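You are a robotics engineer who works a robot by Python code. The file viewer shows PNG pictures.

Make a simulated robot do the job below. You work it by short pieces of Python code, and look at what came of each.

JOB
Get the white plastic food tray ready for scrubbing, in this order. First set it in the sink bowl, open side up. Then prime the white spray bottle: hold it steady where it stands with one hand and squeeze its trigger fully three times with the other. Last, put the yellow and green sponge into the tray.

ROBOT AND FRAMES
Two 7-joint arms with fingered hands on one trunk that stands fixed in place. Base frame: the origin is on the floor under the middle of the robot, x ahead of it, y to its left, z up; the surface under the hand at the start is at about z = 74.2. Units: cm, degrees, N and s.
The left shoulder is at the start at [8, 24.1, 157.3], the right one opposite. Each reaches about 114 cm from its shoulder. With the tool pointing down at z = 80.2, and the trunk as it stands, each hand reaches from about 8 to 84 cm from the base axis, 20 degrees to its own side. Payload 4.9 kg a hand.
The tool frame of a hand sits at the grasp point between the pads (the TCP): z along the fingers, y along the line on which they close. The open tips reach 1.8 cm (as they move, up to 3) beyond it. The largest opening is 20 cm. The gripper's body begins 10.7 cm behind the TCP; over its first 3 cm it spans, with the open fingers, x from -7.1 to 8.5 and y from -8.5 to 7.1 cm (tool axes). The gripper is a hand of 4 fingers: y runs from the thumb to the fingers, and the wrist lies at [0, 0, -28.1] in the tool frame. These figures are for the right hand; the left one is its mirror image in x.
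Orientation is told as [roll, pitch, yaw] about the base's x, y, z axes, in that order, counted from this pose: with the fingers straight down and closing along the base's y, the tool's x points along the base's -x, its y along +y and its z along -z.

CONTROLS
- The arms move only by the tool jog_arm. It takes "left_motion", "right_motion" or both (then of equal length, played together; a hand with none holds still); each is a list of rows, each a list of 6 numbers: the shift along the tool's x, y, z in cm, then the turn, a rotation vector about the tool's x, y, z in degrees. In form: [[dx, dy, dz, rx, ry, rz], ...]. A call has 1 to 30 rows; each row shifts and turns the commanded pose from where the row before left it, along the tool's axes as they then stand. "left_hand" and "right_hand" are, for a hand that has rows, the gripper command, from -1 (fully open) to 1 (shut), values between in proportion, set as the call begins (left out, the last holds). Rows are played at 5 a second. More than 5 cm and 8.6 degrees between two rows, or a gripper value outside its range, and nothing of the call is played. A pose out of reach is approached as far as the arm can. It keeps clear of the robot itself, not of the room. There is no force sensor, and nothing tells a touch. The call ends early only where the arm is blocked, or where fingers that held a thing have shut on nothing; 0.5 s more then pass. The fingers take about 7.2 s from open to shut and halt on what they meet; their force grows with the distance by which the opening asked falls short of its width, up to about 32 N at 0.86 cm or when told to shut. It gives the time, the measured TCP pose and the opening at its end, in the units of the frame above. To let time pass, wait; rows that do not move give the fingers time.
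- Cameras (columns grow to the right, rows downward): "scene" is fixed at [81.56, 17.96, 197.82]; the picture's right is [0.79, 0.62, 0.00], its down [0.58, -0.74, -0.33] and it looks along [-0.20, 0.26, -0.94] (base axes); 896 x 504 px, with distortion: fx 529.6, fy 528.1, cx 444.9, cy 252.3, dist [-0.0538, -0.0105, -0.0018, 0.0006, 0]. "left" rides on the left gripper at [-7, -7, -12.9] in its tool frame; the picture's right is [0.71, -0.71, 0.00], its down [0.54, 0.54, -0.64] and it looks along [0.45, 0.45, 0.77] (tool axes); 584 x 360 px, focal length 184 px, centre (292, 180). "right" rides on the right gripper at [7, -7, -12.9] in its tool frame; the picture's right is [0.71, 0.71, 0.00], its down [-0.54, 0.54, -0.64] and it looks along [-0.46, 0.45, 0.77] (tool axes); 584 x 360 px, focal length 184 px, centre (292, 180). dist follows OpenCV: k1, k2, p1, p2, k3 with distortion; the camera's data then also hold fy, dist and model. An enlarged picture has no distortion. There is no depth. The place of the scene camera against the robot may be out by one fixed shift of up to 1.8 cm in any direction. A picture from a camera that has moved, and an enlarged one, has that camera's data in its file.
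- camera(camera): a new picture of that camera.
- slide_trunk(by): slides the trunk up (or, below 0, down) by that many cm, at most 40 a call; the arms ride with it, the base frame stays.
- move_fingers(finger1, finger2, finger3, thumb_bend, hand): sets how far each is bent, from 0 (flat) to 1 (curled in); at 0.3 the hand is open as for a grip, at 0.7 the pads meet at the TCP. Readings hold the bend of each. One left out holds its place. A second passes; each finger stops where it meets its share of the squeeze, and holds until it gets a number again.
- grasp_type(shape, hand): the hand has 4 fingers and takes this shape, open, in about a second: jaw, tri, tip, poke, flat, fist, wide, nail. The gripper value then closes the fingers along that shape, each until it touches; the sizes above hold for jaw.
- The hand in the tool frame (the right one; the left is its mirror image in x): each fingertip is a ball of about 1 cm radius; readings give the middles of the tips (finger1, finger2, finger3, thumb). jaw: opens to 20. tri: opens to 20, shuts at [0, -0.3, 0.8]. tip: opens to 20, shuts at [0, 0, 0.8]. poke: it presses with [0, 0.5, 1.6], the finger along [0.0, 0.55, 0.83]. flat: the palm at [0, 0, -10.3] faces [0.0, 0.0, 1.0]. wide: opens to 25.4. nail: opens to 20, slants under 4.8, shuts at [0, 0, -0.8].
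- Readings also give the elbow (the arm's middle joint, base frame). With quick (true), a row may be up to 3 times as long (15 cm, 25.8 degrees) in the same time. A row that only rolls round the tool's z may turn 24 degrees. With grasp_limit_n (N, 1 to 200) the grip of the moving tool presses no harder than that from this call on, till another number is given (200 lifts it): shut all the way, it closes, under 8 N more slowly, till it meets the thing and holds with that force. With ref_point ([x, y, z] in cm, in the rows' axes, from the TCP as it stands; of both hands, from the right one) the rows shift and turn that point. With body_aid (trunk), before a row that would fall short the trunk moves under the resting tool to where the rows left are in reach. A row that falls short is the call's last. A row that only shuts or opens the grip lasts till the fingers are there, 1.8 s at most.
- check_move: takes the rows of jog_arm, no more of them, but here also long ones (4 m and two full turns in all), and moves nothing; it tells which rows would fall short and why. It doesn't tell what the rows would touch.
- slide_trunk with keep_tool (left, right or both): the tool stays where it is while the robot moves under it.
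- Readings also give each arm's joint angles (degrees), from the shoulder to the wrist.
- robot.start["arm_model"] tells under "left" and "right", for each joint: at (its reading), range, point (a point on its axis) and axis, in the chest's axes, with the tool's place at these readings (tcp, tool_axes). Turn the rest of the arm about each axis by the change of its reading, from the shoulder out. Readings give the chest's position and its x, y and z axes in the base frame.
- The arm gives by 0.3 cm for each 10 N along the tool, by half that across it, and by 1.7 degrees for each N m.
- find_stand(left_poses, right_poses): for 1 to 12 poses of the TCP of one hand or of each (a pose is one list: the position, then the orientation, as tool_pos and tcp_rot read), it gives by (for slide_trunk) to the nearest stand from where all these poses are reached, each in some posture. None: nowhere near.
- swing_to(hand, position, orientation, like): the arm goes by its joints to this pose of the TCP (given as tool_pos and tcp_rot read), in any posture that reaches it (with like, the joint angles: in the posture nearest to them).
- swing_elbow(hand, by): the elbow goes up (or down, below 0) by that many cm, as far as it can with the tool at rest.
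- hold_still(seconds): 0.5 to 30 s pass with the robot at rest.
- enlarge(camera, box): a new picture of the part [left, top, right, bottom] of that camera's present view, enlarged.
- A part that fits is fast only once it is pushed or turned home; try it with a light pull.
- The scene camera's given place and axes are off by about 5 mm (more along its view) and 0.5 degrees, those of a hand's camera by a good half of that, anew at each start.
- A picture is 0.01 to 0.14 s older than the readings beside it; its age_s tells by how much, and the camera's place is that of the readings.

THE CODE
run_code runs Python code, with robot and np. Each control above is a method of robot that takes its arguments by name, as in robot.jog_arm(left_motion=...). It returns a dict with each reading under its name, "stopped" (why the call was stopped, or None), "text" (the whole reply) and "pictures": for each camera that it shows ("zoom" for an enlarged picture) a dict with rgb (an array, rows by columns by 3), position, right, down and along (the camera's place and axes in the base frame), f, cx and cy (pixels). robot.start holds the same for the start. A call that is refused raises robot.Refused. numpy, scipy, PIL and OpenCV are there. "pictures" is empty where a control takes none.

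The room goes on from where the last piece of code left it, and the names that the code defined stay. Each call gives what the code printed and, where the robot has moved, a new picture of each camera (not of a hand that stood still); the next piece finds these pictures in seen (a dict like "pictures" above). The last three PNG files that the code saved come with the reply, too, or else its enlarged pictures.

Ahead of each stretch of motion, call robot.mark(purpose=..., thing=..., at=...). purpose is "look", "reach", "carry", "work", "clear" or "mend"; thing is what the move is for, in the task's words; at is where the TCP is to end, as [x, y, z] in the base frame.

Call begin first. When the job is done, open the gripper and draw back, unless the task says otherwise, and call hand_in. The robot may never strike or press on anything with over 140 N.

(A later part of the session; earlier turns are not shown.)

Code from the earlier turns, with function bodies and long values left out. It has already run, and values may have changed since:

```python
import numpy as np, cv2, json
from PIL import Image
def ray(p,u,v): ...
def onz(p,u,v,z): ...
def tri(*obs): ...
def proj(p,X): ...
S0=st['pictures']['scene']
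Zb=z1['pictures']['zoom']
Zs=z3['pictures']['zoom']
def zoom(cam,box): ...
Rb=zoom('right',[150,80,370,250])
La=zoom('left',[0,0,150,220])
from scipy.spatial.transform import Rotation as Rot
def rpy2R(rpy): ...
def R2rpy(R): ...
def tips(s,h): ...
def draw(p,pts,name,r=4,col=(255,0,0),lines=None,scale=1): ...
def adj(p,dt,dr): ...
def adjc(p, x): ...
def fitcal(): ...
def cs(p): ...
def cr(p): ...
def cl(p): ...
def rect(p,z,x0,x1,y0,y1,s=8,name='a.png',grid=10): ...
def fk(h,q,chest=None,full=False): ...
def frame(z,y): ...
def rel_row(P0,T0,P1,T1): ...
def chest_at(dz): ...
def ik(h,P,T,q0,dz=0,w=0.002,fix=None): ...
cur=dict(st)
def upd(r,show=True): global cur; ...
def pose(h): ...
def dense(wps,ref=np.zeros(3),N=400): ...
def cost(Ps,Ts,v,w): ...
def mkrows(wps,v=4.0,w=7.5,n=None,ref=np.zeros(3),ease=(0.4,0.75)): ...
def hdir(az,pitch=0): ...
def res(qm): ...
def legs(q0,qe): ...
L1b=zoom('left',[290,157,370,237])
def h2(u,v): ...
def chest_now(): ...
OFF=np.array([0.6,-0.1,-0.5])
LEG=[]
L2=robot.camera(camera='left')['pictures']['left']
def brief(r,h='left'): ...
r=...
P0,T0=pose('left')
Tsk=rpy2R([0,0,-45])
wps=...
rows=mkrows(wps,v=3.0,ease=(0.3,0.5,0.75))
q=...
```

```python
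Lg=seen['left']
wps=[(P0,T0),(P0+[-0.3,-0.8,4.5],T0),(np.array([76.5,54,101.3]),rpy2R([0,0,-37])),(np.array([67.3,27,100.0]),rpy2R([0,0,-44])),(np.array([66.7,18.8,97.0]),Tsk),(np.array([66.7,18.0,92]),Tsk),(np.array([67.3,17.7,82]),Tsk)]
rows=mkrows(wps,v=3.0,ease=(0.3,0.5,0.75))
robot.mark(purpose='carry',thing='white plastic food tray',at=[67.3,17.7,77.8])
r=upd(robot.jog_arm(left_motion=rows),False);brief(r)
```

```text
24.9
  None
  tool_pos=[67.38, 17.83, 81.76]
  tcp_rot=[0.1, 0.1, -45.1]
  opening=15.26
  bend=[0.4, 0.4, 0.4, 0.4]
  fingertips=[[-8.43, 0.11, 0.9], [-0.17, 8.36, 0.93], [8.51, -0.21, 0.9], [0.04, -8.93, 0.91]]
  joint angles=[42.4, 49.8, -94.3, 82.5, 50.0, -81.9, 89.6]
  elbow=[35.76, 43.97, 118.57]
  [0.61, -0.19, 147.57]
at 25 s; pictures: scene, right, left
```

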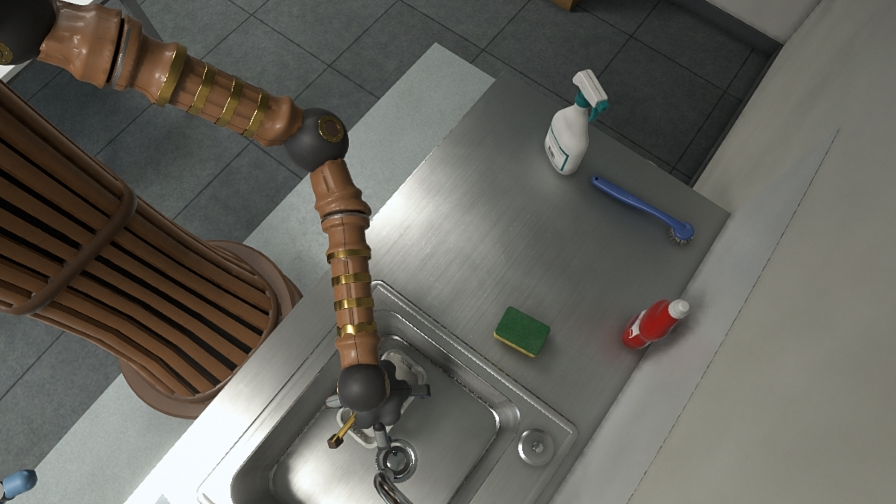

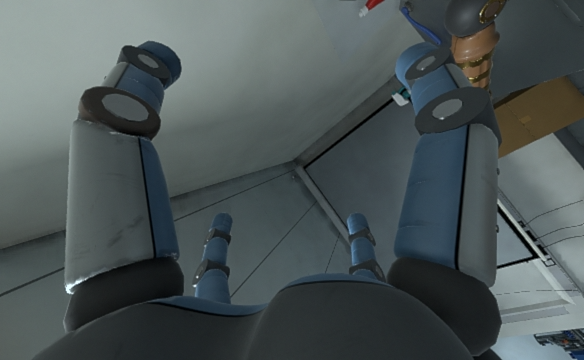

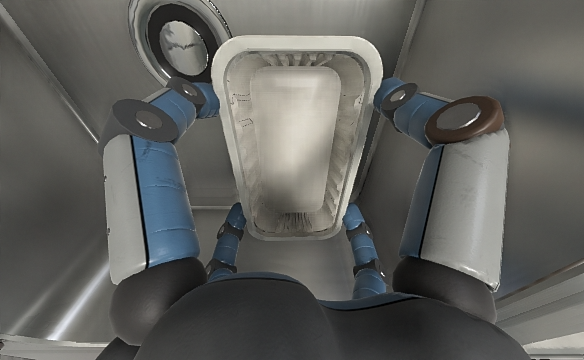

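```python
L3=seen['left']
ims=[]
for p in (cs(Zs),cl(L3),cr(Rb)):
    rect(p,74.3,69,85,1,17,24,'t.png',2); ims.append(np.array(Image.open('t.png')))
import os; os.remove('t.png')
Image.fromarray(np.hstack(ims)).save('a.png')
rect(cl(L3),74.3,50,95,0,36,16,'b.png',5)
rect(cs(Zs),74.3,50,95,0,36,16,'c.png',5)
```

```text
at 25 s; pictures: a.png, b.png, c.png
```

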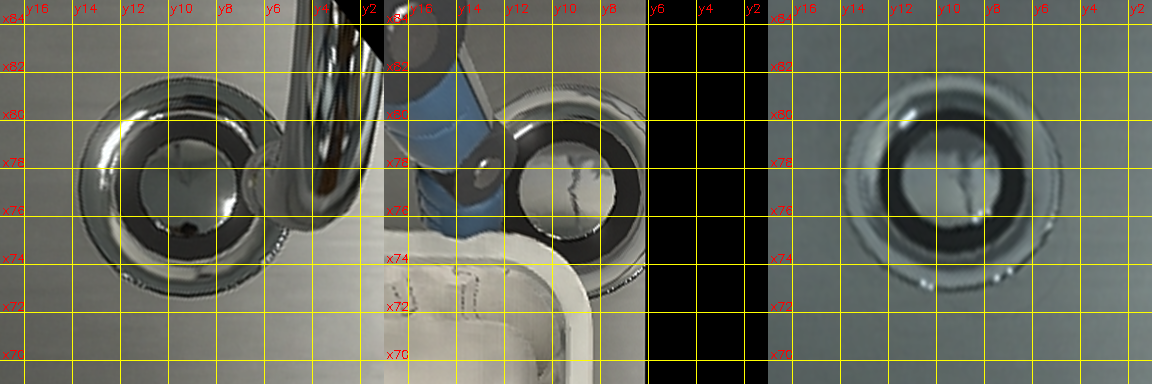

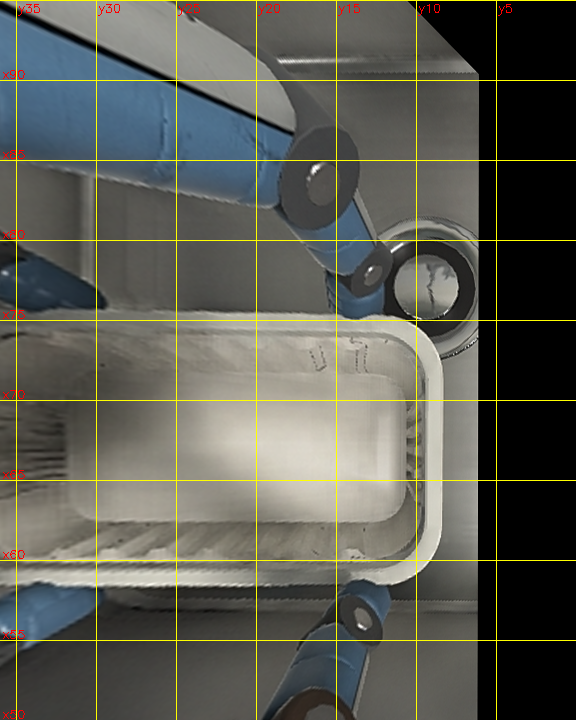

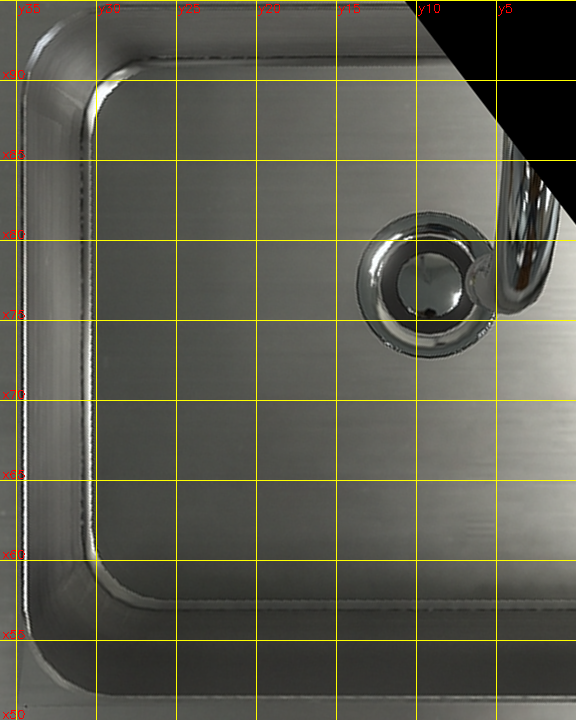

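```python
P0,T0=pose('left')
robot.mark(purpose='carry',thing='white plastic food tray',at=[67.5,17.8,77.45])
r=upd(robot.jog_arm(left_motion=mkrows([(P0,T0),(np.array([67.5,17.8,77.45]),Tsk)],v=1.3)),False);brief(r)
robot.mark(purpose='clear',thing='white plastic food tray',at=[66.8,18.5,98])
r=upd(robot.jog_arm(left_motion=[[0]*6],left_hand=-1),False);brief(r)
```

```text
26.4
  None
  tool_pos=[67.52, 17.76, 77.53]
  tcp_rot=[0.1, 0.1, -45.1]
  opening=15.26
  bend=[0.4, 0.4, 0.4, 0.4]
  fingertips=[[-8.43, 0.11, 0.9], [-0.17, 8.36, 0.93], [8.51, -0.21, 0.9], [0.04, -8.93, 0.91]]
  joint angles=[40.5, 47.9, -94.9, 76.6, 49.0, -77.4, 87.6]
  elbow=[35.52, 42.34, 117.36]
  [0.57, -0.16, 147.84]
28.2
  None
  tool_pos=[67.52, 17.76, 77.57]
  tcp_rot=[0.2, 0.1, -45.1]
  opening=19.85
  bend=[0.3, 0.3, 0.3, 0.3]
  fingertips=[[-11.01, 0.02, 0.86], [0.06, 11.02, 0.79], [11.04, 0.08, 0.84], [0.0, -11.0, 0.79]]
  joint angles=[40.6, 47.9, -95.0, 76.7, 49.0, -77.4, 87.7]
  elbow=[35.52, 42.34, 117.36]
  [0.56, -0.16, 147.84]
at 28 s; pictures: scene, left
```

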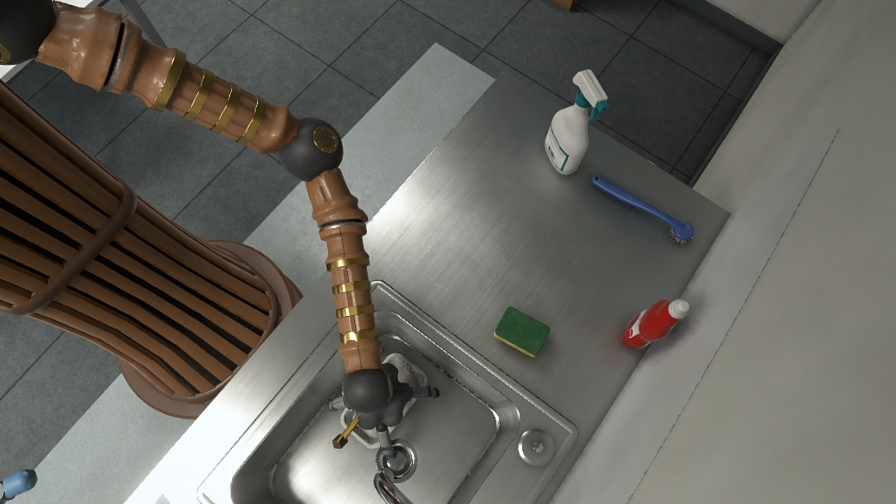

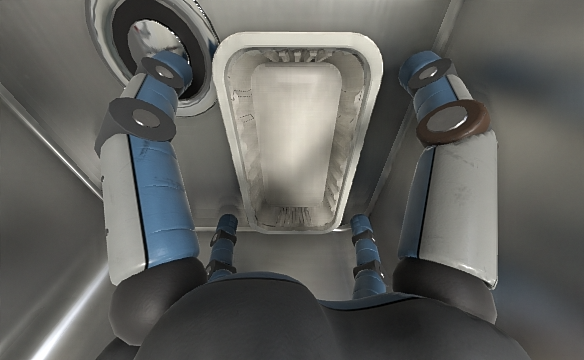

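```python
L4=seen['left']
camL={'position':np.array([-7,-7,-12.9]),'right':np.array([.7071,-.7071,0]),'down':np.array([.5417,.5417,-.6428]),'along':np.array([.4545,.4545,.766]),'f':184.2,'cx':292.,'cy':180.}
for uv,xo in(((448,118),-1.35),((428,72),-1.2),((464,117),-1.35),((398,96),-1.2)):
    o,d=ray(camL,*uv); print('thumb joint',o+d*(xo-o[0])/d[0])
ZC=91.15
def bframe(c,yaw,tilt=(0,0)): return np.array([c[0],c[1],ZC]),Rot.from_euler('z',yaw,degrees=True).as_matrix()@Rot.from_euler('xy',tilt,degrees=True).as_matrix()
def ring(s0,a,b,h,n=2.6):
    t=np.linspace(0,2*np.pi,49); return np.stack([s0+a*np.sign(np.cos(t))*np.abs(np.cos(t))**(2/n),b*np.sign(np.sin(t))*np.abs(np.sin(t))**(2/n),np.full(49,h)],1)
def bmodel():
    return [ring(0,5.3,3.0,0.6),ring(0,5.4,3.1,8.65),ring(0,5.3,3.05,11.5),ring(0,3.7,2.3,15),ring(0,1.5,1.5,19.3,2),ring(0,1.8,1.8,21.0,2),ring(0,1.8,1.8,22.6,2),np.array([[0,0,0],[0,0,26.97],[4,0,26.97]])]
Bc,BR=bframe((66.76,83.27),-34)
for n,p in(('a',cs(Zb)),('b',cl(L1b)),('c',cl(La))):
    draw(p,None,n+'.png',lines=[Bc+l@BR.T for l in bmodel()],scale=2 if n!='a' else 1.5)
```

```text
thumb joint [-1.35 -9.12 -6.53]
thumb joint [ -1.2  -10.39  -2.84]
thumb joint [-1.35 -9.38 -6.91]
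thumb joint [-1.2  -8.88 -2.9 ]
at 28 s; pictures: a.png, b.png, c.png
```

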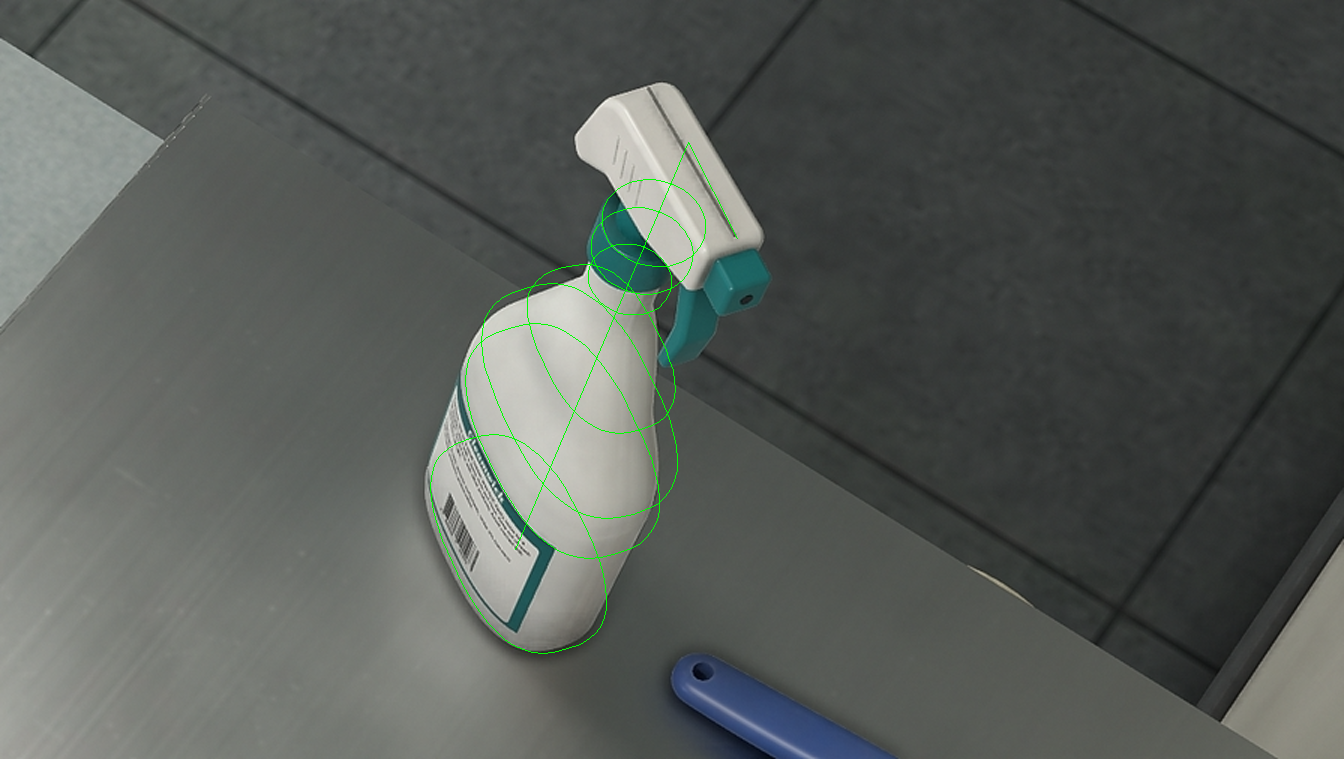

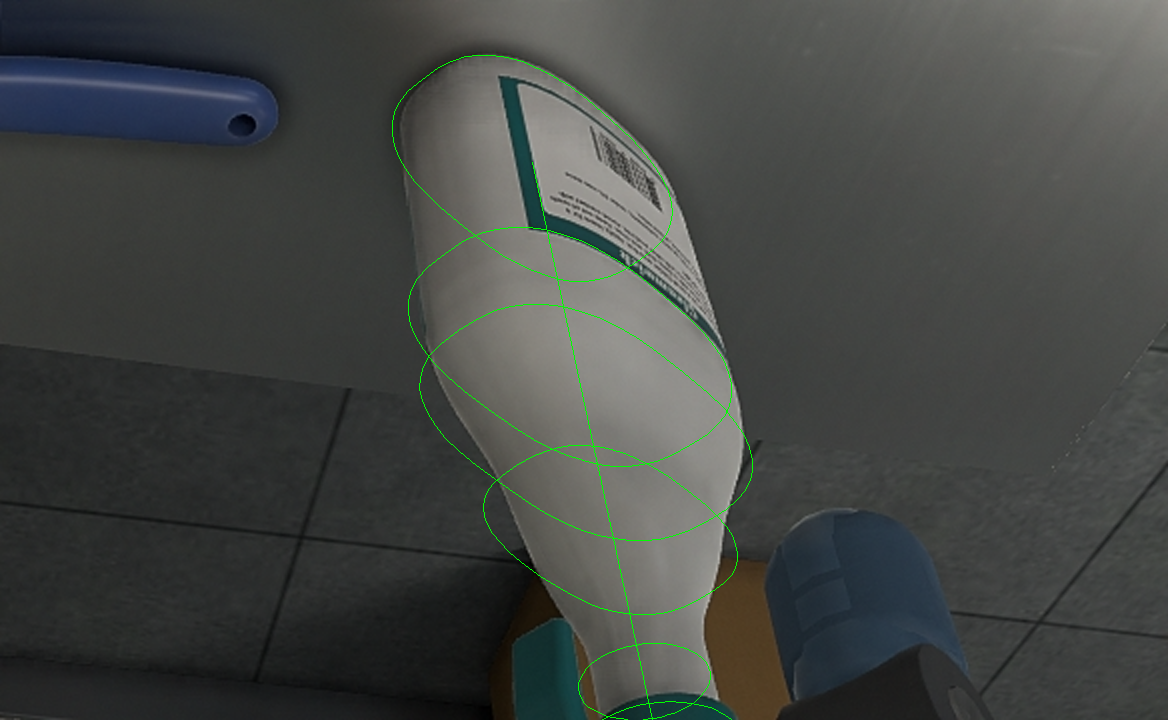

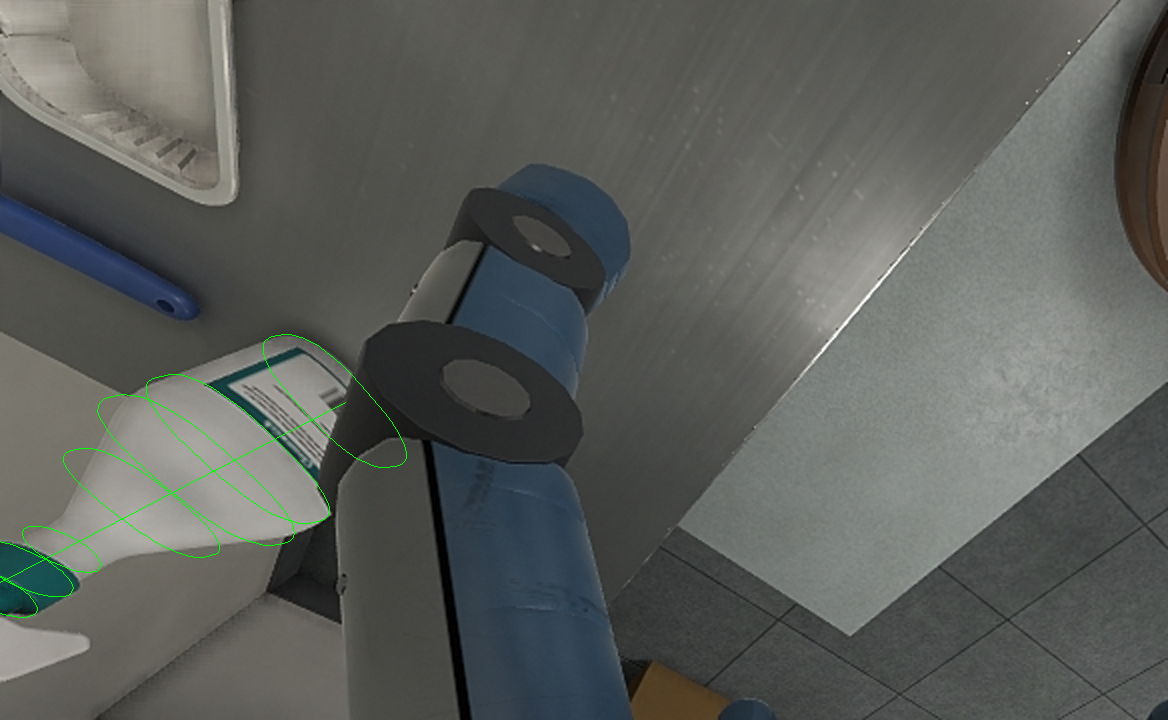

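```python
B0=np.array([66.6,83.25]); YAW0=-34.
def bcloud(c,yaw):
    pts=[]
    for h in np.arange(0.3,23,0.7):
        a=np.interp(h,[0,10.5,18,20,20.3,23],[5.3,5.3,1.5,1.5,1.8,1.8]); b=np.interp(h,[0,10.5,18,20,20.3,23],[3,3,1.5,1.5,1.8,1.8]); pts.append(ring(0,a,b,h))
    pts.append(np.array([[s,n,h] for s in np.arange(-4.2,4.6,0.6) for n in(-1.3,0,1.3) for h in(23,24,25,26,27)]))
    pts.append(np.array([[5.7,n,h] for n in(-.75,.75) for h in(25,26.5)]))
    pts.append(np.array([[4.5,n,h] for n in(-.6,.6) for h in np.arange(20,24,0.5)]))
    c,R=bframe(c,yaw); return c+np.vstack(pts)@R.T
def handsph(h,rs):
    # spheres (centre, radius) in the tool frame; rs = tip radii of finger1..3, thumb
    sx=1 if h=='right' else -1; out=[]
    for d,rt in zip(([sx,0],[0,1],[-sx,0],[0,-1]),rs):
        J=np.array([[5.5,-13],[np.interp(rt,[1,6,8.8,11],[8,9.2,9.4,9.1]),-6.7],[np.interp(rt,[1,8.8,11],[4.5,8.9,10.4]),-2.9],[rt,0.85]])
        for i in range(3):
            for s in np.linspace(0,1,5):
                p=J[i]+(J[i+1]-J[i])*s; out.append([d[0]*p[0],d[1]*p[0],p[1],(1.8 if s==0 else 1.35 if i==0 else 1.15)])
    out+=[[0,0,-16,7.3],[0,0,-22,4.2],[0,0,-28.1,4.8],[7*sx,-7,-13.7,2.2],[5.5*sx,-5.5,-16,1.5]]
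    return np.array(out)
def hworld(h,P,T,rs):
    s=handsph(h,rs); return P+s[:,:3]@T.T,s[:,3]
def clear(h,P,T,rs,cloud):
    c,r=hworld(h,P,T,rs); return round(float((np.linalg.norm(c[:,None]-cloud[None],axis=2).min(1)-r).min()),1), round(float((c[:,2]-r).min()),1)
def Tleft(az,pitch):
    z=hdir(az,pitch); return frame(z,hdir(az+90))@Rot.from_euler('z',45,degrees=True).as_matrix()
Tg=Tleft(-22,15); print('camera offset',Tg@np.array([-7,-7,0]), R2rpy(Tleft(0,90)))
Pg=np.r_[B0,98.8]-0.85*Tg[:,2]; print(Pg)
BC=bcloud(B0,YAW0)
P0,T0=pose('left')
Ppre=np.array([52.5,89,105.5])
wps=[(P0,T0),(np.array([67.4,17.8,84]),T0),(np.array([66.6,18.8,94]),T0),(np.array([65.5,24,99.5]),Tleft(0,88)),(np.array([58,46,104]),Tleft(-5,68)),(np.array([51.5,70,105.5]),Tleft(-14,40)),(Ppre,Tg)]
rows=mkrows(wps,v=4.6,w=8); print(len(rows))
q=np.array(cur['left_joint angles'])
for P,T in zip(*mkrows.last):
    q,e=ik('left',P-OFF,T,q,dz=-9.6); print(P,clear('left',P,T,[11]*4,BC),q.round(),round(e,2))
print(robot.check_move(left_motion=rows)['text'])
print('table leg',onz(cs(S0),200,103,0), 'table corner',onz(cs(S0),5,78,74))
```

```text
camera offset [-3.71 -9.18 -0.  ] [  0.   0. -45.]
[65.84 83.56 99.02]
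22
[67.52 17.76 77.57] (53.6, 75.5) [ 41.  48. -95.  77.  49. -78.  88.] 0.0
[67.51 17.76 79.39] (53.2, 77.3) [ 42.  49. -95.  80.  50. -80.  89.] 0.0
[67.43 17.79 82.79] (52.8, 80.8) [ 43.  50. -94.  84.  51. -83.  90.] 0.0
[67.24 17.93 87.33] (52.3, 85.3) [ 44.  53. -93.  89.  52. -87.  92.] 0.0
[66.85 18.41 91.83] (51.8, 89.8) [ 46.  55. -91.  94.  54. -91.  94.] 0.0
[66.32 19.82 96.05] (50.3, 93.9) [ 48.  57. -90.  99.  56. -95.  95.] 0.0
[65.69 23.14 99.05] (46.9, 96.8) [ 53.  58. -89. 103.  58. -96.  93.] 0.0
[ 64.59  27.22 100.7 ] (43.0, 98.0) [ 60.  59. -91. 109.  56. -95.  91.] 0.0
[ 63.17  31.38 101.83] (39.0, 98.6) [ 68.  59. -93. 114.  55. -93.  87.] 0.0
[ 61.64  35.58 102.66] (35.0, 98.9) [ 76.  60. -94. 118.  53. -90.  83.] 0.0
[ 60.08  39.8  103.3 ] (31.0, 99.1) [ 83.  60. -96. 121.  53. -86.  77.] 0.0
[ 58.61  44.07 103.8 ] (27.1, 99.2) [ 91.  61. -97. 123.  53. -82.  71.] 0.0
[ 57.23  48.38 104.23] (23.3, 99.0) [ 99.  61. -98. 123.  54. -75.  63.] 0.0
[ 55.72  52.64 104.62] (19.9, 98.8) [107.  61. -99. 122.  57. -69.  54.] 0.0
[ 54.19  56.91 104.97] (16.7, 98.6) [ 107.   82. -112.  120.   66.  -41.   56.] 0.0
[ 52.84  61.24 105.25] (13.7, 98.4) [ 107.   92. -120.  116.   78.  -23.   45.] 0.0
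[ 51.86  65.67 105.43] (10.5, 98.1) [ 107.   96. -125.  110.  116.  -13.    6.] 0.01
[ 51.5   70.19 105.5 ] (7.4, 97.8) [ 107.   95. -127.  102.  163.  -16.  -43.] 0.01
[ 51.52  74.73 105.5 ] (4.8, 97.4) [ 107.   89. -123.   89.  164.  -29.  -49.] 1.45
[ 51.62  79.28 105.5 ] (3.7, 97.0) [ 107.   81. -116.   75.  164.  -43.  -55.] 1.26
[ 51.89  83.81 105.5 ] (5.8, 96.8) [ 105.   74. -110.   62.  164.  -54.  -60.] 0.0
[ 52.25  87.2  105.5 ] (7.8, 96.7) [  99.   69. -103.   46.  164.  -66.  -63.] 0.0
[ 52.5  89.  105.5] (9.2, 96.6) [ 93.  67. -98.  33. 164. -74. -66.] 0.0
every row is in reach
left fingertips at the last pose, as now bent (base frame): [[52.0, 80.9, 112.5], [57.8, 95.3, 112.5], [54.0, 96.8, 97.5], [48.2, 82.3, 97.5]]
table leg [-87.61  64.13   0.  ] table corner [-78.85  17.96  74.  ]
at 28 s; pictures: scene
```

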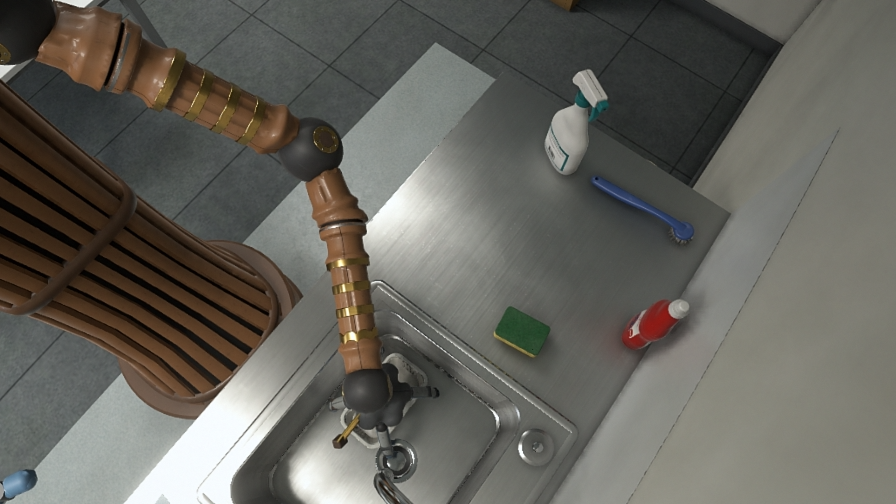

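```python
def sim(h,q,PT,dz,show=2,rs=[11]*4):
    for i,(P,T) in enumerate(zip(*PT)):
        q,e=ik(h,P-OFF,T,q,dz=dz)
        if show and (i%show==0 or i==len(PT[0])-1): print(P,clear(h,P,T,rs,BC),q.round(),round(e,2),fk(h,q,chest_at(dz),True)[2][3].round())
    return q
def simslide(h,q,P,T,d0,d1):
    for d in np.linspace(d0,d1,12): q,e=ik(h,P-OFF,T,q,dz=d)
    print('slide',q.round(),e); return q
U=np.r_[B0-[8.06,-24.2],0];U/=np.linalg.norm(U); print(U)
Pm,Tmid=np.array([50,67,104.]),Tleft(-16,72)
wps1=[(P0,T0),(np.array([67.4,17.8,84]),T0),(np.array([66.6,18.8,94]),T0),(np.array([65,24,99.5]),Tleft(-1,89)),(np.array([57,46,102.5]),Tleft(-9,84)),(Pm,Tmid)]
rows1=mkrows(wps1,v=4.6,w=8); q=sim('left',np.array(cur['left_joint angles']),mkrows.last,-9.6,3)
q=simslide('left',q,Pm,Tmid,-9.6,-41.6)
Ppre=Pg-12.5*hdir(-30)+[0,0,1.5]
wps2=[(Pm,Tmid),(np.array([50,79,103]),Tleft(-20,47)),(np.array([51.8,87,101.5]),Tleft(-22,26)),(Ppre,Tg)]
rows2=mkrows(wps2,v=4,w=7); q=sim('left',q,mkrows.last,-41.6,1,[9.5]*4)
mkrows([(Ppre,Tg),(Pg,Tg)]); q=sim('left',q,mkrows.last,-41.6,1,[8.3]*4)
B1=B0-4.4*U[:2]; Rt=Rot.from_euler('z',-23,degrees=True).as_matrix()
Pg1=np.r_[B1,0]+Rt@(Pg-np.r_[B0,0]); Tg1=Rt@Tg
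mkrows([(Pg,Tg),(Pg1,Tg1)]); q=sim('left',q,mkrows.last,-41.6,1,[8.3]*4)
```

```text
[0.48 0.88 0.  ]
[67.52 17.76 77.57] (53.6, 75.5) [ 41.  48. -95.  77.  49. -78.  88.] 0.0 [ 36.  43. 118.]
[67.24 17.94 87.45] (52.3, 85.4) [ 44.  53. -93.  89.  52. -87.  92.] 0.0 [ 36.  46. 120.]
[65.23 23.26 99.19] (46.9, 97.1) [ 53.  58. -89. 104.  59. -97.  93.] 0.0 [ 34.  52. 124.]
[ 60.66  36.   101.62] (34.8, 99.1) [ 71.  61. -93. 113.  60. -95.  79.] 0.0 [ 24.  60. 126.]
[ 55.99  48.93 102.77] (23.0, 99.7) [ 89.  64. -94. 115.  63. -90.  60.] 0.0 [ 13.  64. 128.]
[ 51.62  61.97 103.75] (12.6, 99.7) [103.  65. -93. 110.  68. -81.  36.] 0.0 [  3.  64. 129.]
[ 50.  67. 104.] (9.4, 99.6) [107.  67. -92. 106.  72. -77.  27.] 0.0 [ -0.  64. 130.]
slide [102.  88. -68. 106.  98. -94.  35.] 4.086609349521956e-05
[ 50.  67. 104.] (10.7, 100.0) [102.  88. -68. 106.  98. -94.  35.] 0.0 [  3.  69. 116.]
[ 50.    68.44 103.93] (9.6, 99.6) [103.  86. -67. 105.  98. -93.  32.] 0.0 [  2.  69. 115.]
[ 50.    71.06 103.77] (7.8, 98.9) [104.  84. -66. 102.  98. -90.  26.] 0.0 [  1.  68. 112.]
[ 50.    74.38 103.5 ] (5.9, 98.0) [106.  80. -64.  98.  98. -88.  18.] 0.0 [ -0.  68. 110.]
[ 50.    77.49 103.18] (4.9, 97.1) [106.  76. -62.  93. 100. -86.  11.] 0.0 [ -1.  67. 107.]
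[ 50.06  80.42 102.81] (5.1, 96.2) [106.  73. -60.  88. 102. -84.   3.] 0.0 [ -1.  67. 105.]
[ 50.51  83.23 102.34] (5.9, 95.3) [105.  70. -57.  81. 105. -83.  -4.] 0.0 [  0.  66. 103.]
[ 51.28  85.76 101.81] (7.0, 94.4) [102.  68. -55.  74. 108. -82. -11.] 0.0 [  2.  66. 101.]
[ 52.4   87.87 101.25] (8.1, 93.6) [100.  66. -52.  67. 112. -82. -18.] 0.0 [  4.  66. 100.]
[ 54.02  89.19 100.78] (8.1, 93.0) [ 97.  65. -50.  61. 115. -81. -22.] 0.0 [  6.  66. 100.]
[ 55.01  89.81 100.52] (7.3, 92.7) [ 95.  65. -48.  58. 116. -81. -25.] 0.0 [ 8. 66. 99.]
[ 55.01  89.81 100.52] (6.8, 93.5) [ 95.  65. -48.  58. 116. -81. -25.] 0.0 [ 8. 66. 99.]
[ 56.33  89.05 100.34] (5.6, 93.3) [ 94.  64. -49.  59. 116. -80. -24.] 0.0 [ 8. 66. 99.]
[ 58.79  87.63 100.  ] (3.7, 93.0) [ 93.  64. -49.  61. 115. -77. -23.] 0.0 [ 9. 65. 98.]
[62.07 85.74 99.54] (2.3, 92.5) [ 91.  63. -50.  63. 114. -74. -22.] 0.0 [10. 65. 98.]
[64.53 84.32 99.2 ] (1.7, 92.2) [ 90.  62. -50.  64. 113. -72. -21.] 0.0 [11. 65. 97.]
[65.84 83.56 99.02] (1.5, 92.0) [ 89.  62. -51.  64. 112. -71. -20.] 0.0 [12. 65. 97.]
[65.84 83.56 99.02] (1.5, 92.0) [ 89.  62. -51.  64. 112. -71. -20.] 0.0 [12. 65. 97.]
[65.61 83.12 99.02] (1.0, 92.0) [ 88.  63. -50.  62. 114. -74. -22.] 0.0 [13. 65. 98.]
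[65.17 82.31 99.02] (0.2, 92.0) [ 86.  65. -50.  57. 117. -80. -27.] 0.0 [14. 65. 99.]
[64.59 81.22 99.02] (-0.8, 92.0) [ 83.  67. -49.  49. 119. -87. -32.] 0.0 [ 17.  66. 101.]
[64.15 80.4  99.02] (-1.5, 92.0) [ 80.  70. -49.  43. 121. -93. -36.] 0.0 [ 19.  66. 103.]
[63.91 79.97 99.02] (-1.4, 92.0) [ 78.  71. -49.  39. 122. -97. -39.] 0.0 [ 20.  66. 104.]
at 28 s; pictures: none, as the robot has not moved
```

```python
Pm,Tmid=np.array([53,65,104.]),Tleft(-16,78)
wps1=[(P0,T0),(np.array([67.4,17.8,84]),T0),(np.array([66.6,18.8,94]),T0),(np.array([65,24,99.5]),Tleft(-1,89)),(np.array([58.5,46,102.5]),Tleft(-9,85)),(Pm,Tmid)]
rows1=mkrows(wps1,v=4.6,w=8)
c=robot.check_move(left_motion=rows1)['text'];print(c)
if c.startswith('every'):
    robot.mark(purpose='reach',thing='white spray bottle',at=[float(x) for x in Pg])
    r=upd(robot.jog_arm(left_motion=rows1),False);brief(r)
    if not r['stopped']:
        r=upd(robot.slide_trunk(by=round(116.0-r['chest position'][2],1),keep_tool='left'))
```

```text
every row is in reach
left fingertips at the last pose, as now bent (base frame): [[58.1, 55.5, 104.7], [62.4, 70.5, 104.6], [47.7, 74.6, 101.3], [43.5, 59.7, 101.4]]
32.7
  None
  tool_pos=[52.81, 65.15, 103.61]
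  tcp_rot=[8.2, -8.5, -61.5]
  opening=19.85
  bend=[0.3, 0.3, 0.3, 0.3]
  fingertips=[[-11.01, 0.02, 0.86], [0.06, 11.02, 0.79], [11.04, 0.08, 0.84], [0.0, -11.0, 0.79]]
  joint angles=[99.2, 67.0, -91.2, 103.2, 70.1, -82.4, 32.5]
  elbow=[5.33, 65.43, 130.27]
  [0.37, 0.08, 147.59]
time: 38.2
left_tool_pos: [52.78, 65.15, 103.76]
left_tcp_rot: [8.2, -8.5, -61.5]
left_opening: 19.85
left_shape: jaw
left_bend: [0.3, 0.3, 0.3, 0.3]
left_fingertips: [[-11.01, 0.02, 0.86], [0.06, 11.02, 0.79], [11.04, 0.08, 0.84], [0.0, -11.0, 0.79]]
left_joint angles: [94.3, 87.8, -68.2, 103.7, 94.6, -99.8, 39.1]
left_elbow: [8.17, 68.93, 116.14]
right_tool_pos: [60.64, -17.0, 109.69]
right_tcp_rot: [81.6, -89.8, -26.5]
right_opening: 19.98
right_shape: jaw
right_bend: [0.3, 0.3, 0.3, 0.3]
right_fingertips: [[10.89, 0.05, 0.79], [-0.03, 10.95, 0.87], [-10.9, -0.05, 0.85], [0.03, -11.01, 0.88]]
right_joint angles: [86.6, 91.1, -100.4, 135.8, 48.9, 9.8, -56.0]
right_elbow: [14.72, -68.36, 116.37]
trunk travel left (down, up): [-17.8, 66.2]
chest position: [0.31, 0.11, 116.17]
chest axes: [[1.0, 0.0, -0.0026], [0.0, 1.0, -0.0007], [0.0026, 0.0007, 1.0]]
at 38 s; pictures: scene, right, left
```

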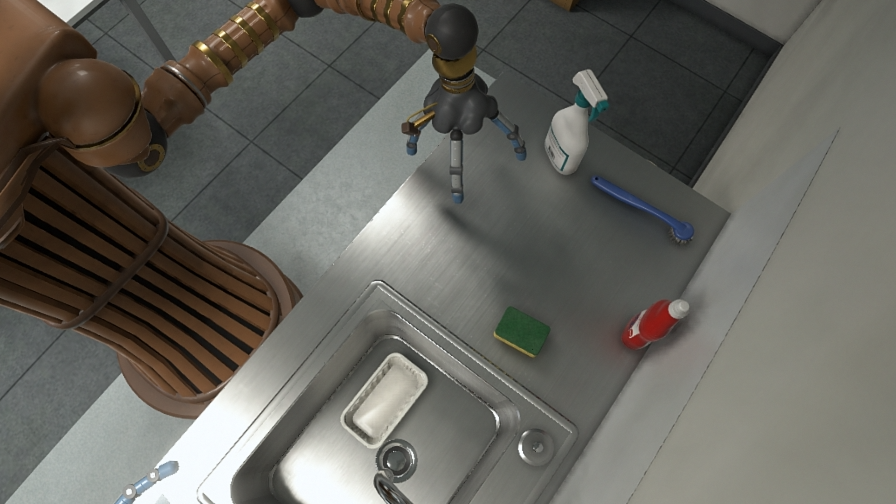

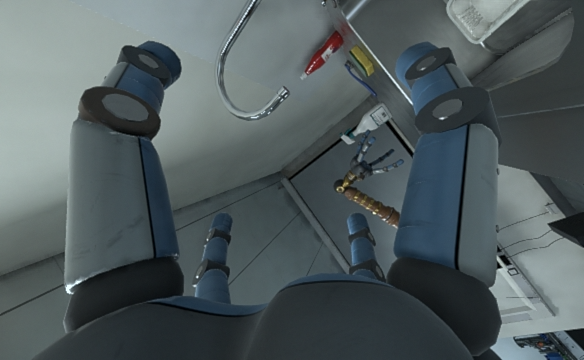

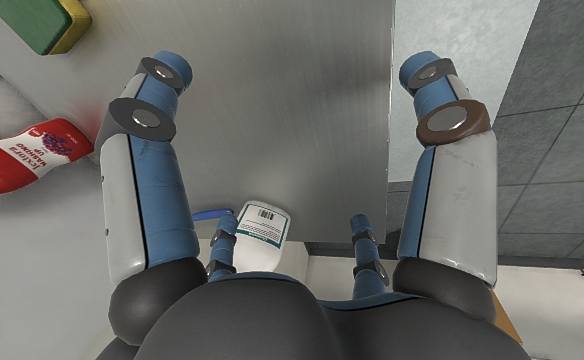

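```python
S5=seen['scene'];L5=seen['left']
L5b=zoom('left',[215,190,315,275]); R5b=zoom('right',[335,98,400,150])
def bmodel():
    return [ring(0,5.2,2.9,0.5),ring(0,5.3,3.0,8.65),ring(0,5.3,3.0,10.3),ring(0,1.8,1.8,20.8,2),ring(0,1.8,1.8,22.4,2),np.array([[0,0,0],[0,0,26.97],[4,0,26.97]])]
Bc,BR=bframe(B0,YAW0)
draw(cl(L5b),None,'a.png',lines=[Bc+l@BR.T for l in bmodel()],scale=2)
draw(cr(R5b),None,'b.png',scale=2)
Pr,Tr=pose('right')
SR=fk('right',cur['right_joint angles'],chest_now(),True)[2][1]; print(SR)
for d in (112,113,113.5,114,114.3,114.6,115,116):
    dv=hdir(38,2); T=frame(dv,hdir(128)); P=SR+d*dv
    rows=mkrows([(Pr,Tr),(P-12*dv,T),(P,T)],v=4.5)
    print(d,robot.check_move(right_motion=rows)['text'].split('\n')[0])
```

```text
[  7.61 -24.03 116.21]
112 every row is in reach
113 every row is in reach
113.5 every row is in reach
114 every row is in reach
114.3 every row is in reach
114.6 every row is in reach
115 every row is in reach
116 right hand would fall short: row 19 (row 19: the arm is stretched; short by 1.2 cm and 0.0 degrees; no clear posture reaches the last pose from here; with body_aid the robot looks for a place from which the rows are in reach)
at 38 s; pictures: scene, a.png, b.png
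```

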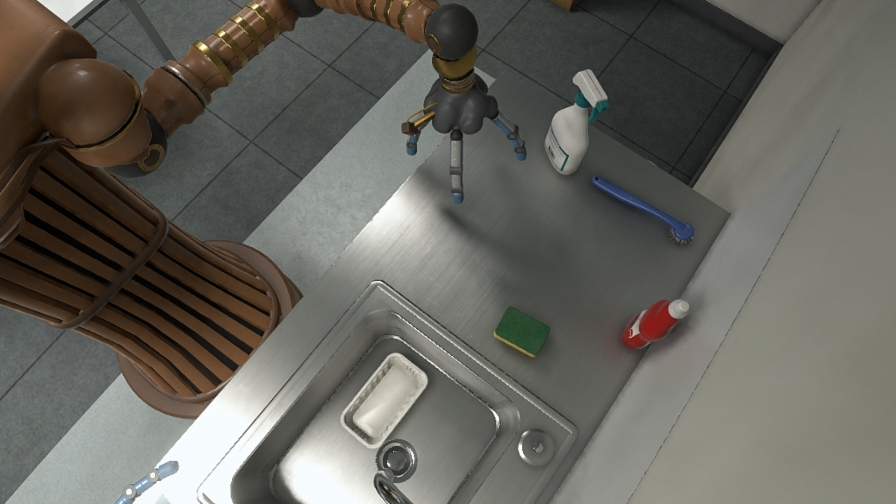

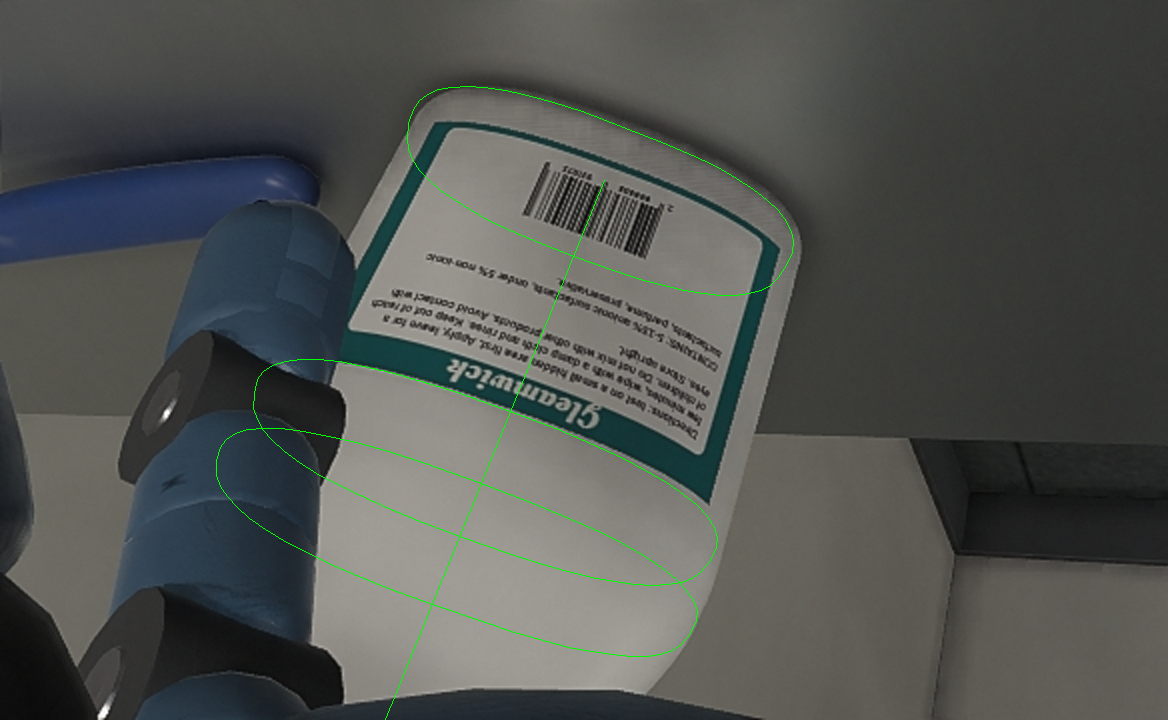

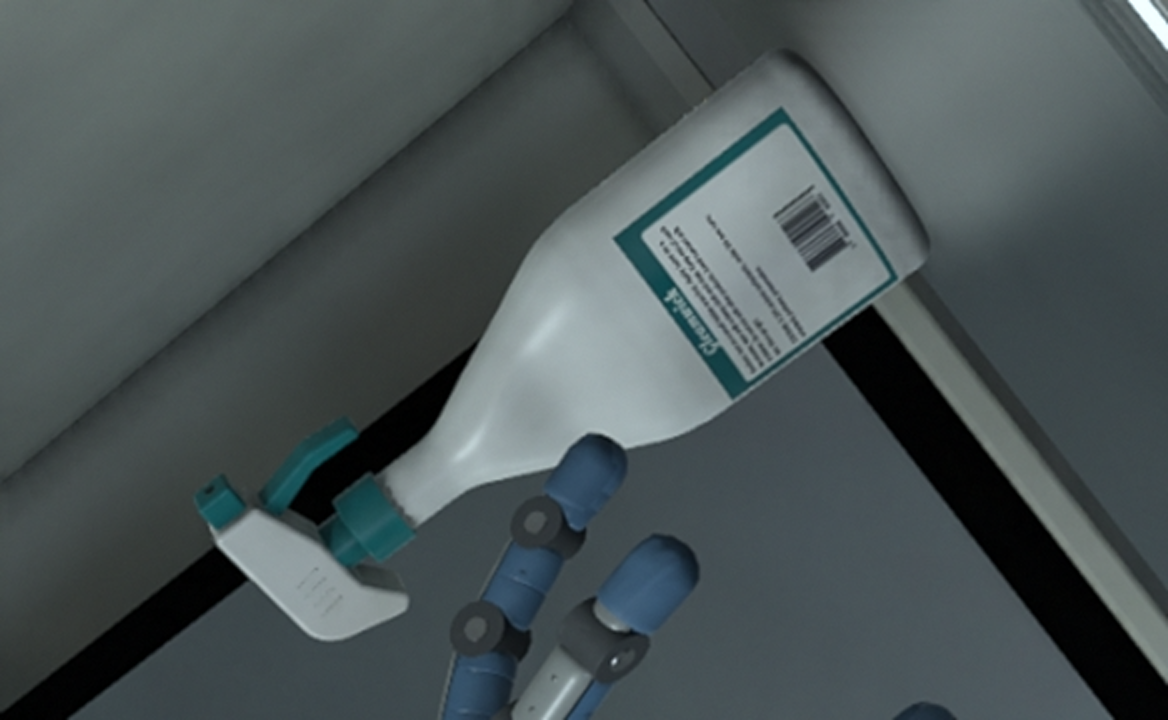

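```python
def side(p,c,yaw,n=-0.6,s0=-6,s1=9,z0=107,z1=120,k=50,name=None,grid=True):
    ss=np.arange(s0,s1,1/k); zs=np.arange(z1,z0,-1/k); Z,Sg=np.meshgrid(zs,ss,indexing='ij')
    a=hdir(yaw);b=hdir(yaw+90)
    X=np.r_[c,0]+Sg.ravel()[:,None]*a+n*b+Z.ravel()[:,None]*np.array([0,0,1.])
    q=proj(p,X).astype(np.float32)
    im=cv2.remap(p['rgb'],q[:,0].reshape(Z.shape),q[:,1].reshape(Z.shape),cv2.INTER_CUBIC)
    if grid:
        g=im.copy()
        for s in range(s0,s1):
            cv2.line(g,(int((s-s0)*k),0),(int((s-s0)*k),im.shape[0]),(255,255,0),1)
        for z in range(z0,z1+1):
            cv2.line(g,(0,int((z1-z)*k)),(im.shape[1],int((z1-z)*k)),(255,255,0),1)
        im=cv2.addWeighted(im,0.7,g,0.3,0)
        for s in range(s0,s1): cv2.putText(im,str(s),(int((s-s0)*k)+2,12),0,0.4,(255,0,0))
        for z in range(z0,z1): cv2.putText(im,str(z),(2,int((z1-z)*k)-2),0,0.4,(255,0,0))
    if name: Image.fromarray(im).save(name)
    return im
side(cr(R5b),B0,YAW0,name='a.png')
B0=np.array([66.57,83.28])
Pg=np.r_[B0,98.75]-0.85*Tg[:,2]
Ppre=Pg-10.5*hdir(-32)+[0,0,1.0]
P0,T0=pose('left')
wps2=[(P0,T0),(np.array([50.5,79,102.7]),Tleft(-20,49)),(np.array([52.3,86.5,101.3]),Tleft(-22,27)),(Ppre,Tg)]
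rows2=mkrows(wps2,v=4,w=7); q=sim('left',np.array(cur['left_joint angles']),mkrows.last,-41.3,2,[10.5]*4)
c=robot.check_move(left_motion=rows2)['text'];print(c)
if c.startswith('every'):
    robot.mark(purpose='reach',thing='white spray bottle',at=[float(x) for x in Pg])
    r=upd(robot.jog_arm(left_motion=rows2,left_hand=-0.45),False);brief(r)
```

```text
[ 52.78  65.15 103.76] (9.8, 100.2) [  94.   88.  -68.  103.   95. -100.   39.] 0.0 [  8.  69. 116.]
[ 51.67  69.28 103.56] (7.1, 99.1) [ 99.  84. -65. 102.  94. -96.  31.] 0.0 [  5.  69. 113.]
[ 50.64  75.72 103.06] (3.8, 97.1) [103.  77. -61.  95.  96. -91.  16.] 0.0 [  1.  68. 108.]
[ 50.64  81.19 102.41] (4.2, 95.3) [104.  71. -57.  86. 100. -86.   2.] 0.0 [  1.  67. 103.]
[ 51.93  85.76 101.52] (6.6, 93.5) [101.  66. -52.  74. 106. -84. -11.] 0.0 [  3.  66. 100.]
[ 55.57  88.64 100.31] (7.2, 91.8) [ 94.  64. -47.  61. 111. -81. -22.] 0.0 [ 8. 66. 99.]
[56.9  89.15 99.97] (6.1, 91.4) [ 92.  63. -45.  58. 113. -81. -24.] 0.0 [ 9. 65. 99.]
every row is in reach
left fingertips at the last pose, as now bent (base frame): [[56.5, 80.8, 107.3], [62.3, 95.3, 107.3], [58.7, 96.8, 92.3], [52.9, 82.4, 92.3]]
40.9
  None
  tool_pos=[56.89, 89.22, 100.0]
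  tcp_rot=[69.6, -42.9, -97.8]
  opening=14.28
  bend=[0.41, 0.41, 0.41, 0.42]
  fingertips=[[-8.28, -0.01, 0.82], [0.0, 8.15, 0.8], [8.25, 0.04, 0.8], [-0.01, -8.29, 0.8]]
  joint angles=[88.4, 60.1, -35.2, 58.3, 104.5, -85.0, -23.3]
  elbow=[11.18, 64.54, 96.46]
  [0.18, 0.09, 115.93]
at 41 s; pictures: scene, left, a.png
```

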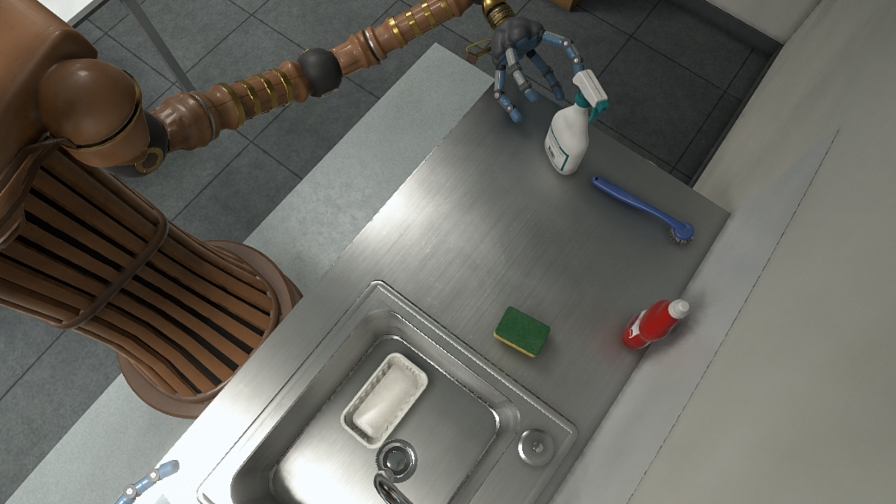

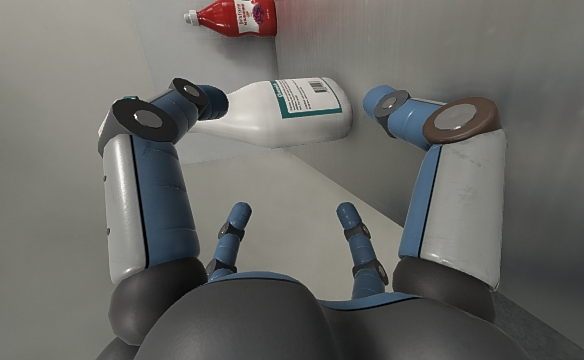

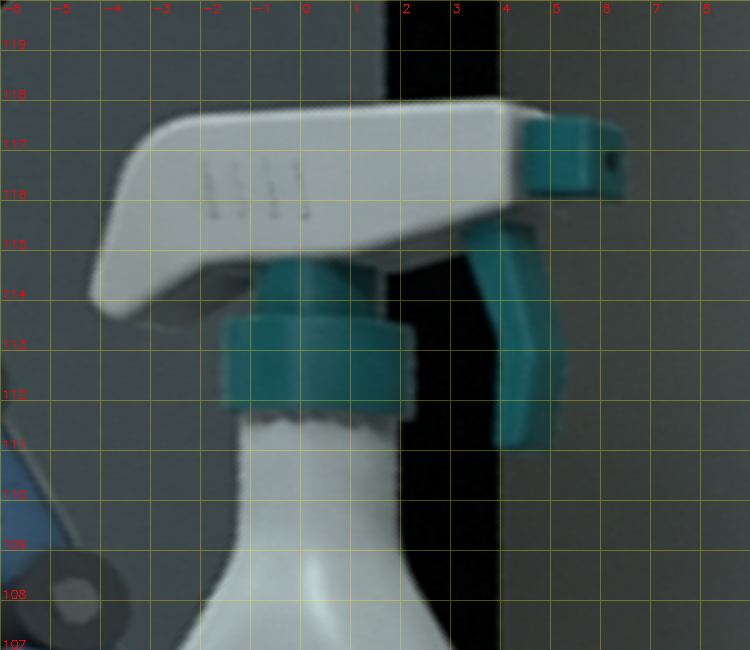

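```python
L6=seen['left']
Bc,BR=bframe(B0,YAW0)
draw(cl(L6),None,'a.png',lines=[Bc+l@BR.T for l in bmodel()],scale=2)
P0,T0=pose('left')
rows=mkrows([(P0,T0),(Pg,Tg)],v=2.4)
robot.mark(purpose='reach',thing='white spray bottle',at=[float(x) for x in Pg])
r=upd(robot.jog_arm(left_motion=rows),False);brief(r)
Z=zoom('scene',[500,55,660,195]); draw(cs(Z),tips(cur,'left'),'b.png',r=18)
print(tips(cur,'left'),(tips(cur,'left')-Bc)@BR)
```

```text
42.9
  None
  tool_pos=[65.85, 83.43, 99.1]
  tcp_rot=[69.4, -43.1, -97.6]
  opening=14.29
  bend=[0.41, 0.41, 0.41, 0.42]
  fingertips=[[-8.28, -0.01, 0.82], [0.0, 8.15, 0.8], [8.25, 0.04, 0.8], [-0.01, -8.29, 0.8]]
  joint angles=[83.4, 57.3, -37.8, 64.3, 101.7, -76.7, -18.4]
  elbow=[14.99, 62.99, 94.66]
  [0.29, 0.16, 116.01]
[[ 65.78  77.13 104.54]
 [ 70.1   87.93 104.46]
 [ 67.38  89.13  93.28]
 [ 62.97  78.26  93.24]] [[ 2.78 -5.54 13.39]
 [ 0.33  5.83 13.31]
 [-2.6   5.31  2.13]
 [-0.18 -6.17  2.09]]
at 43 s; pictures: scene, right, left, a.png, b.png
```

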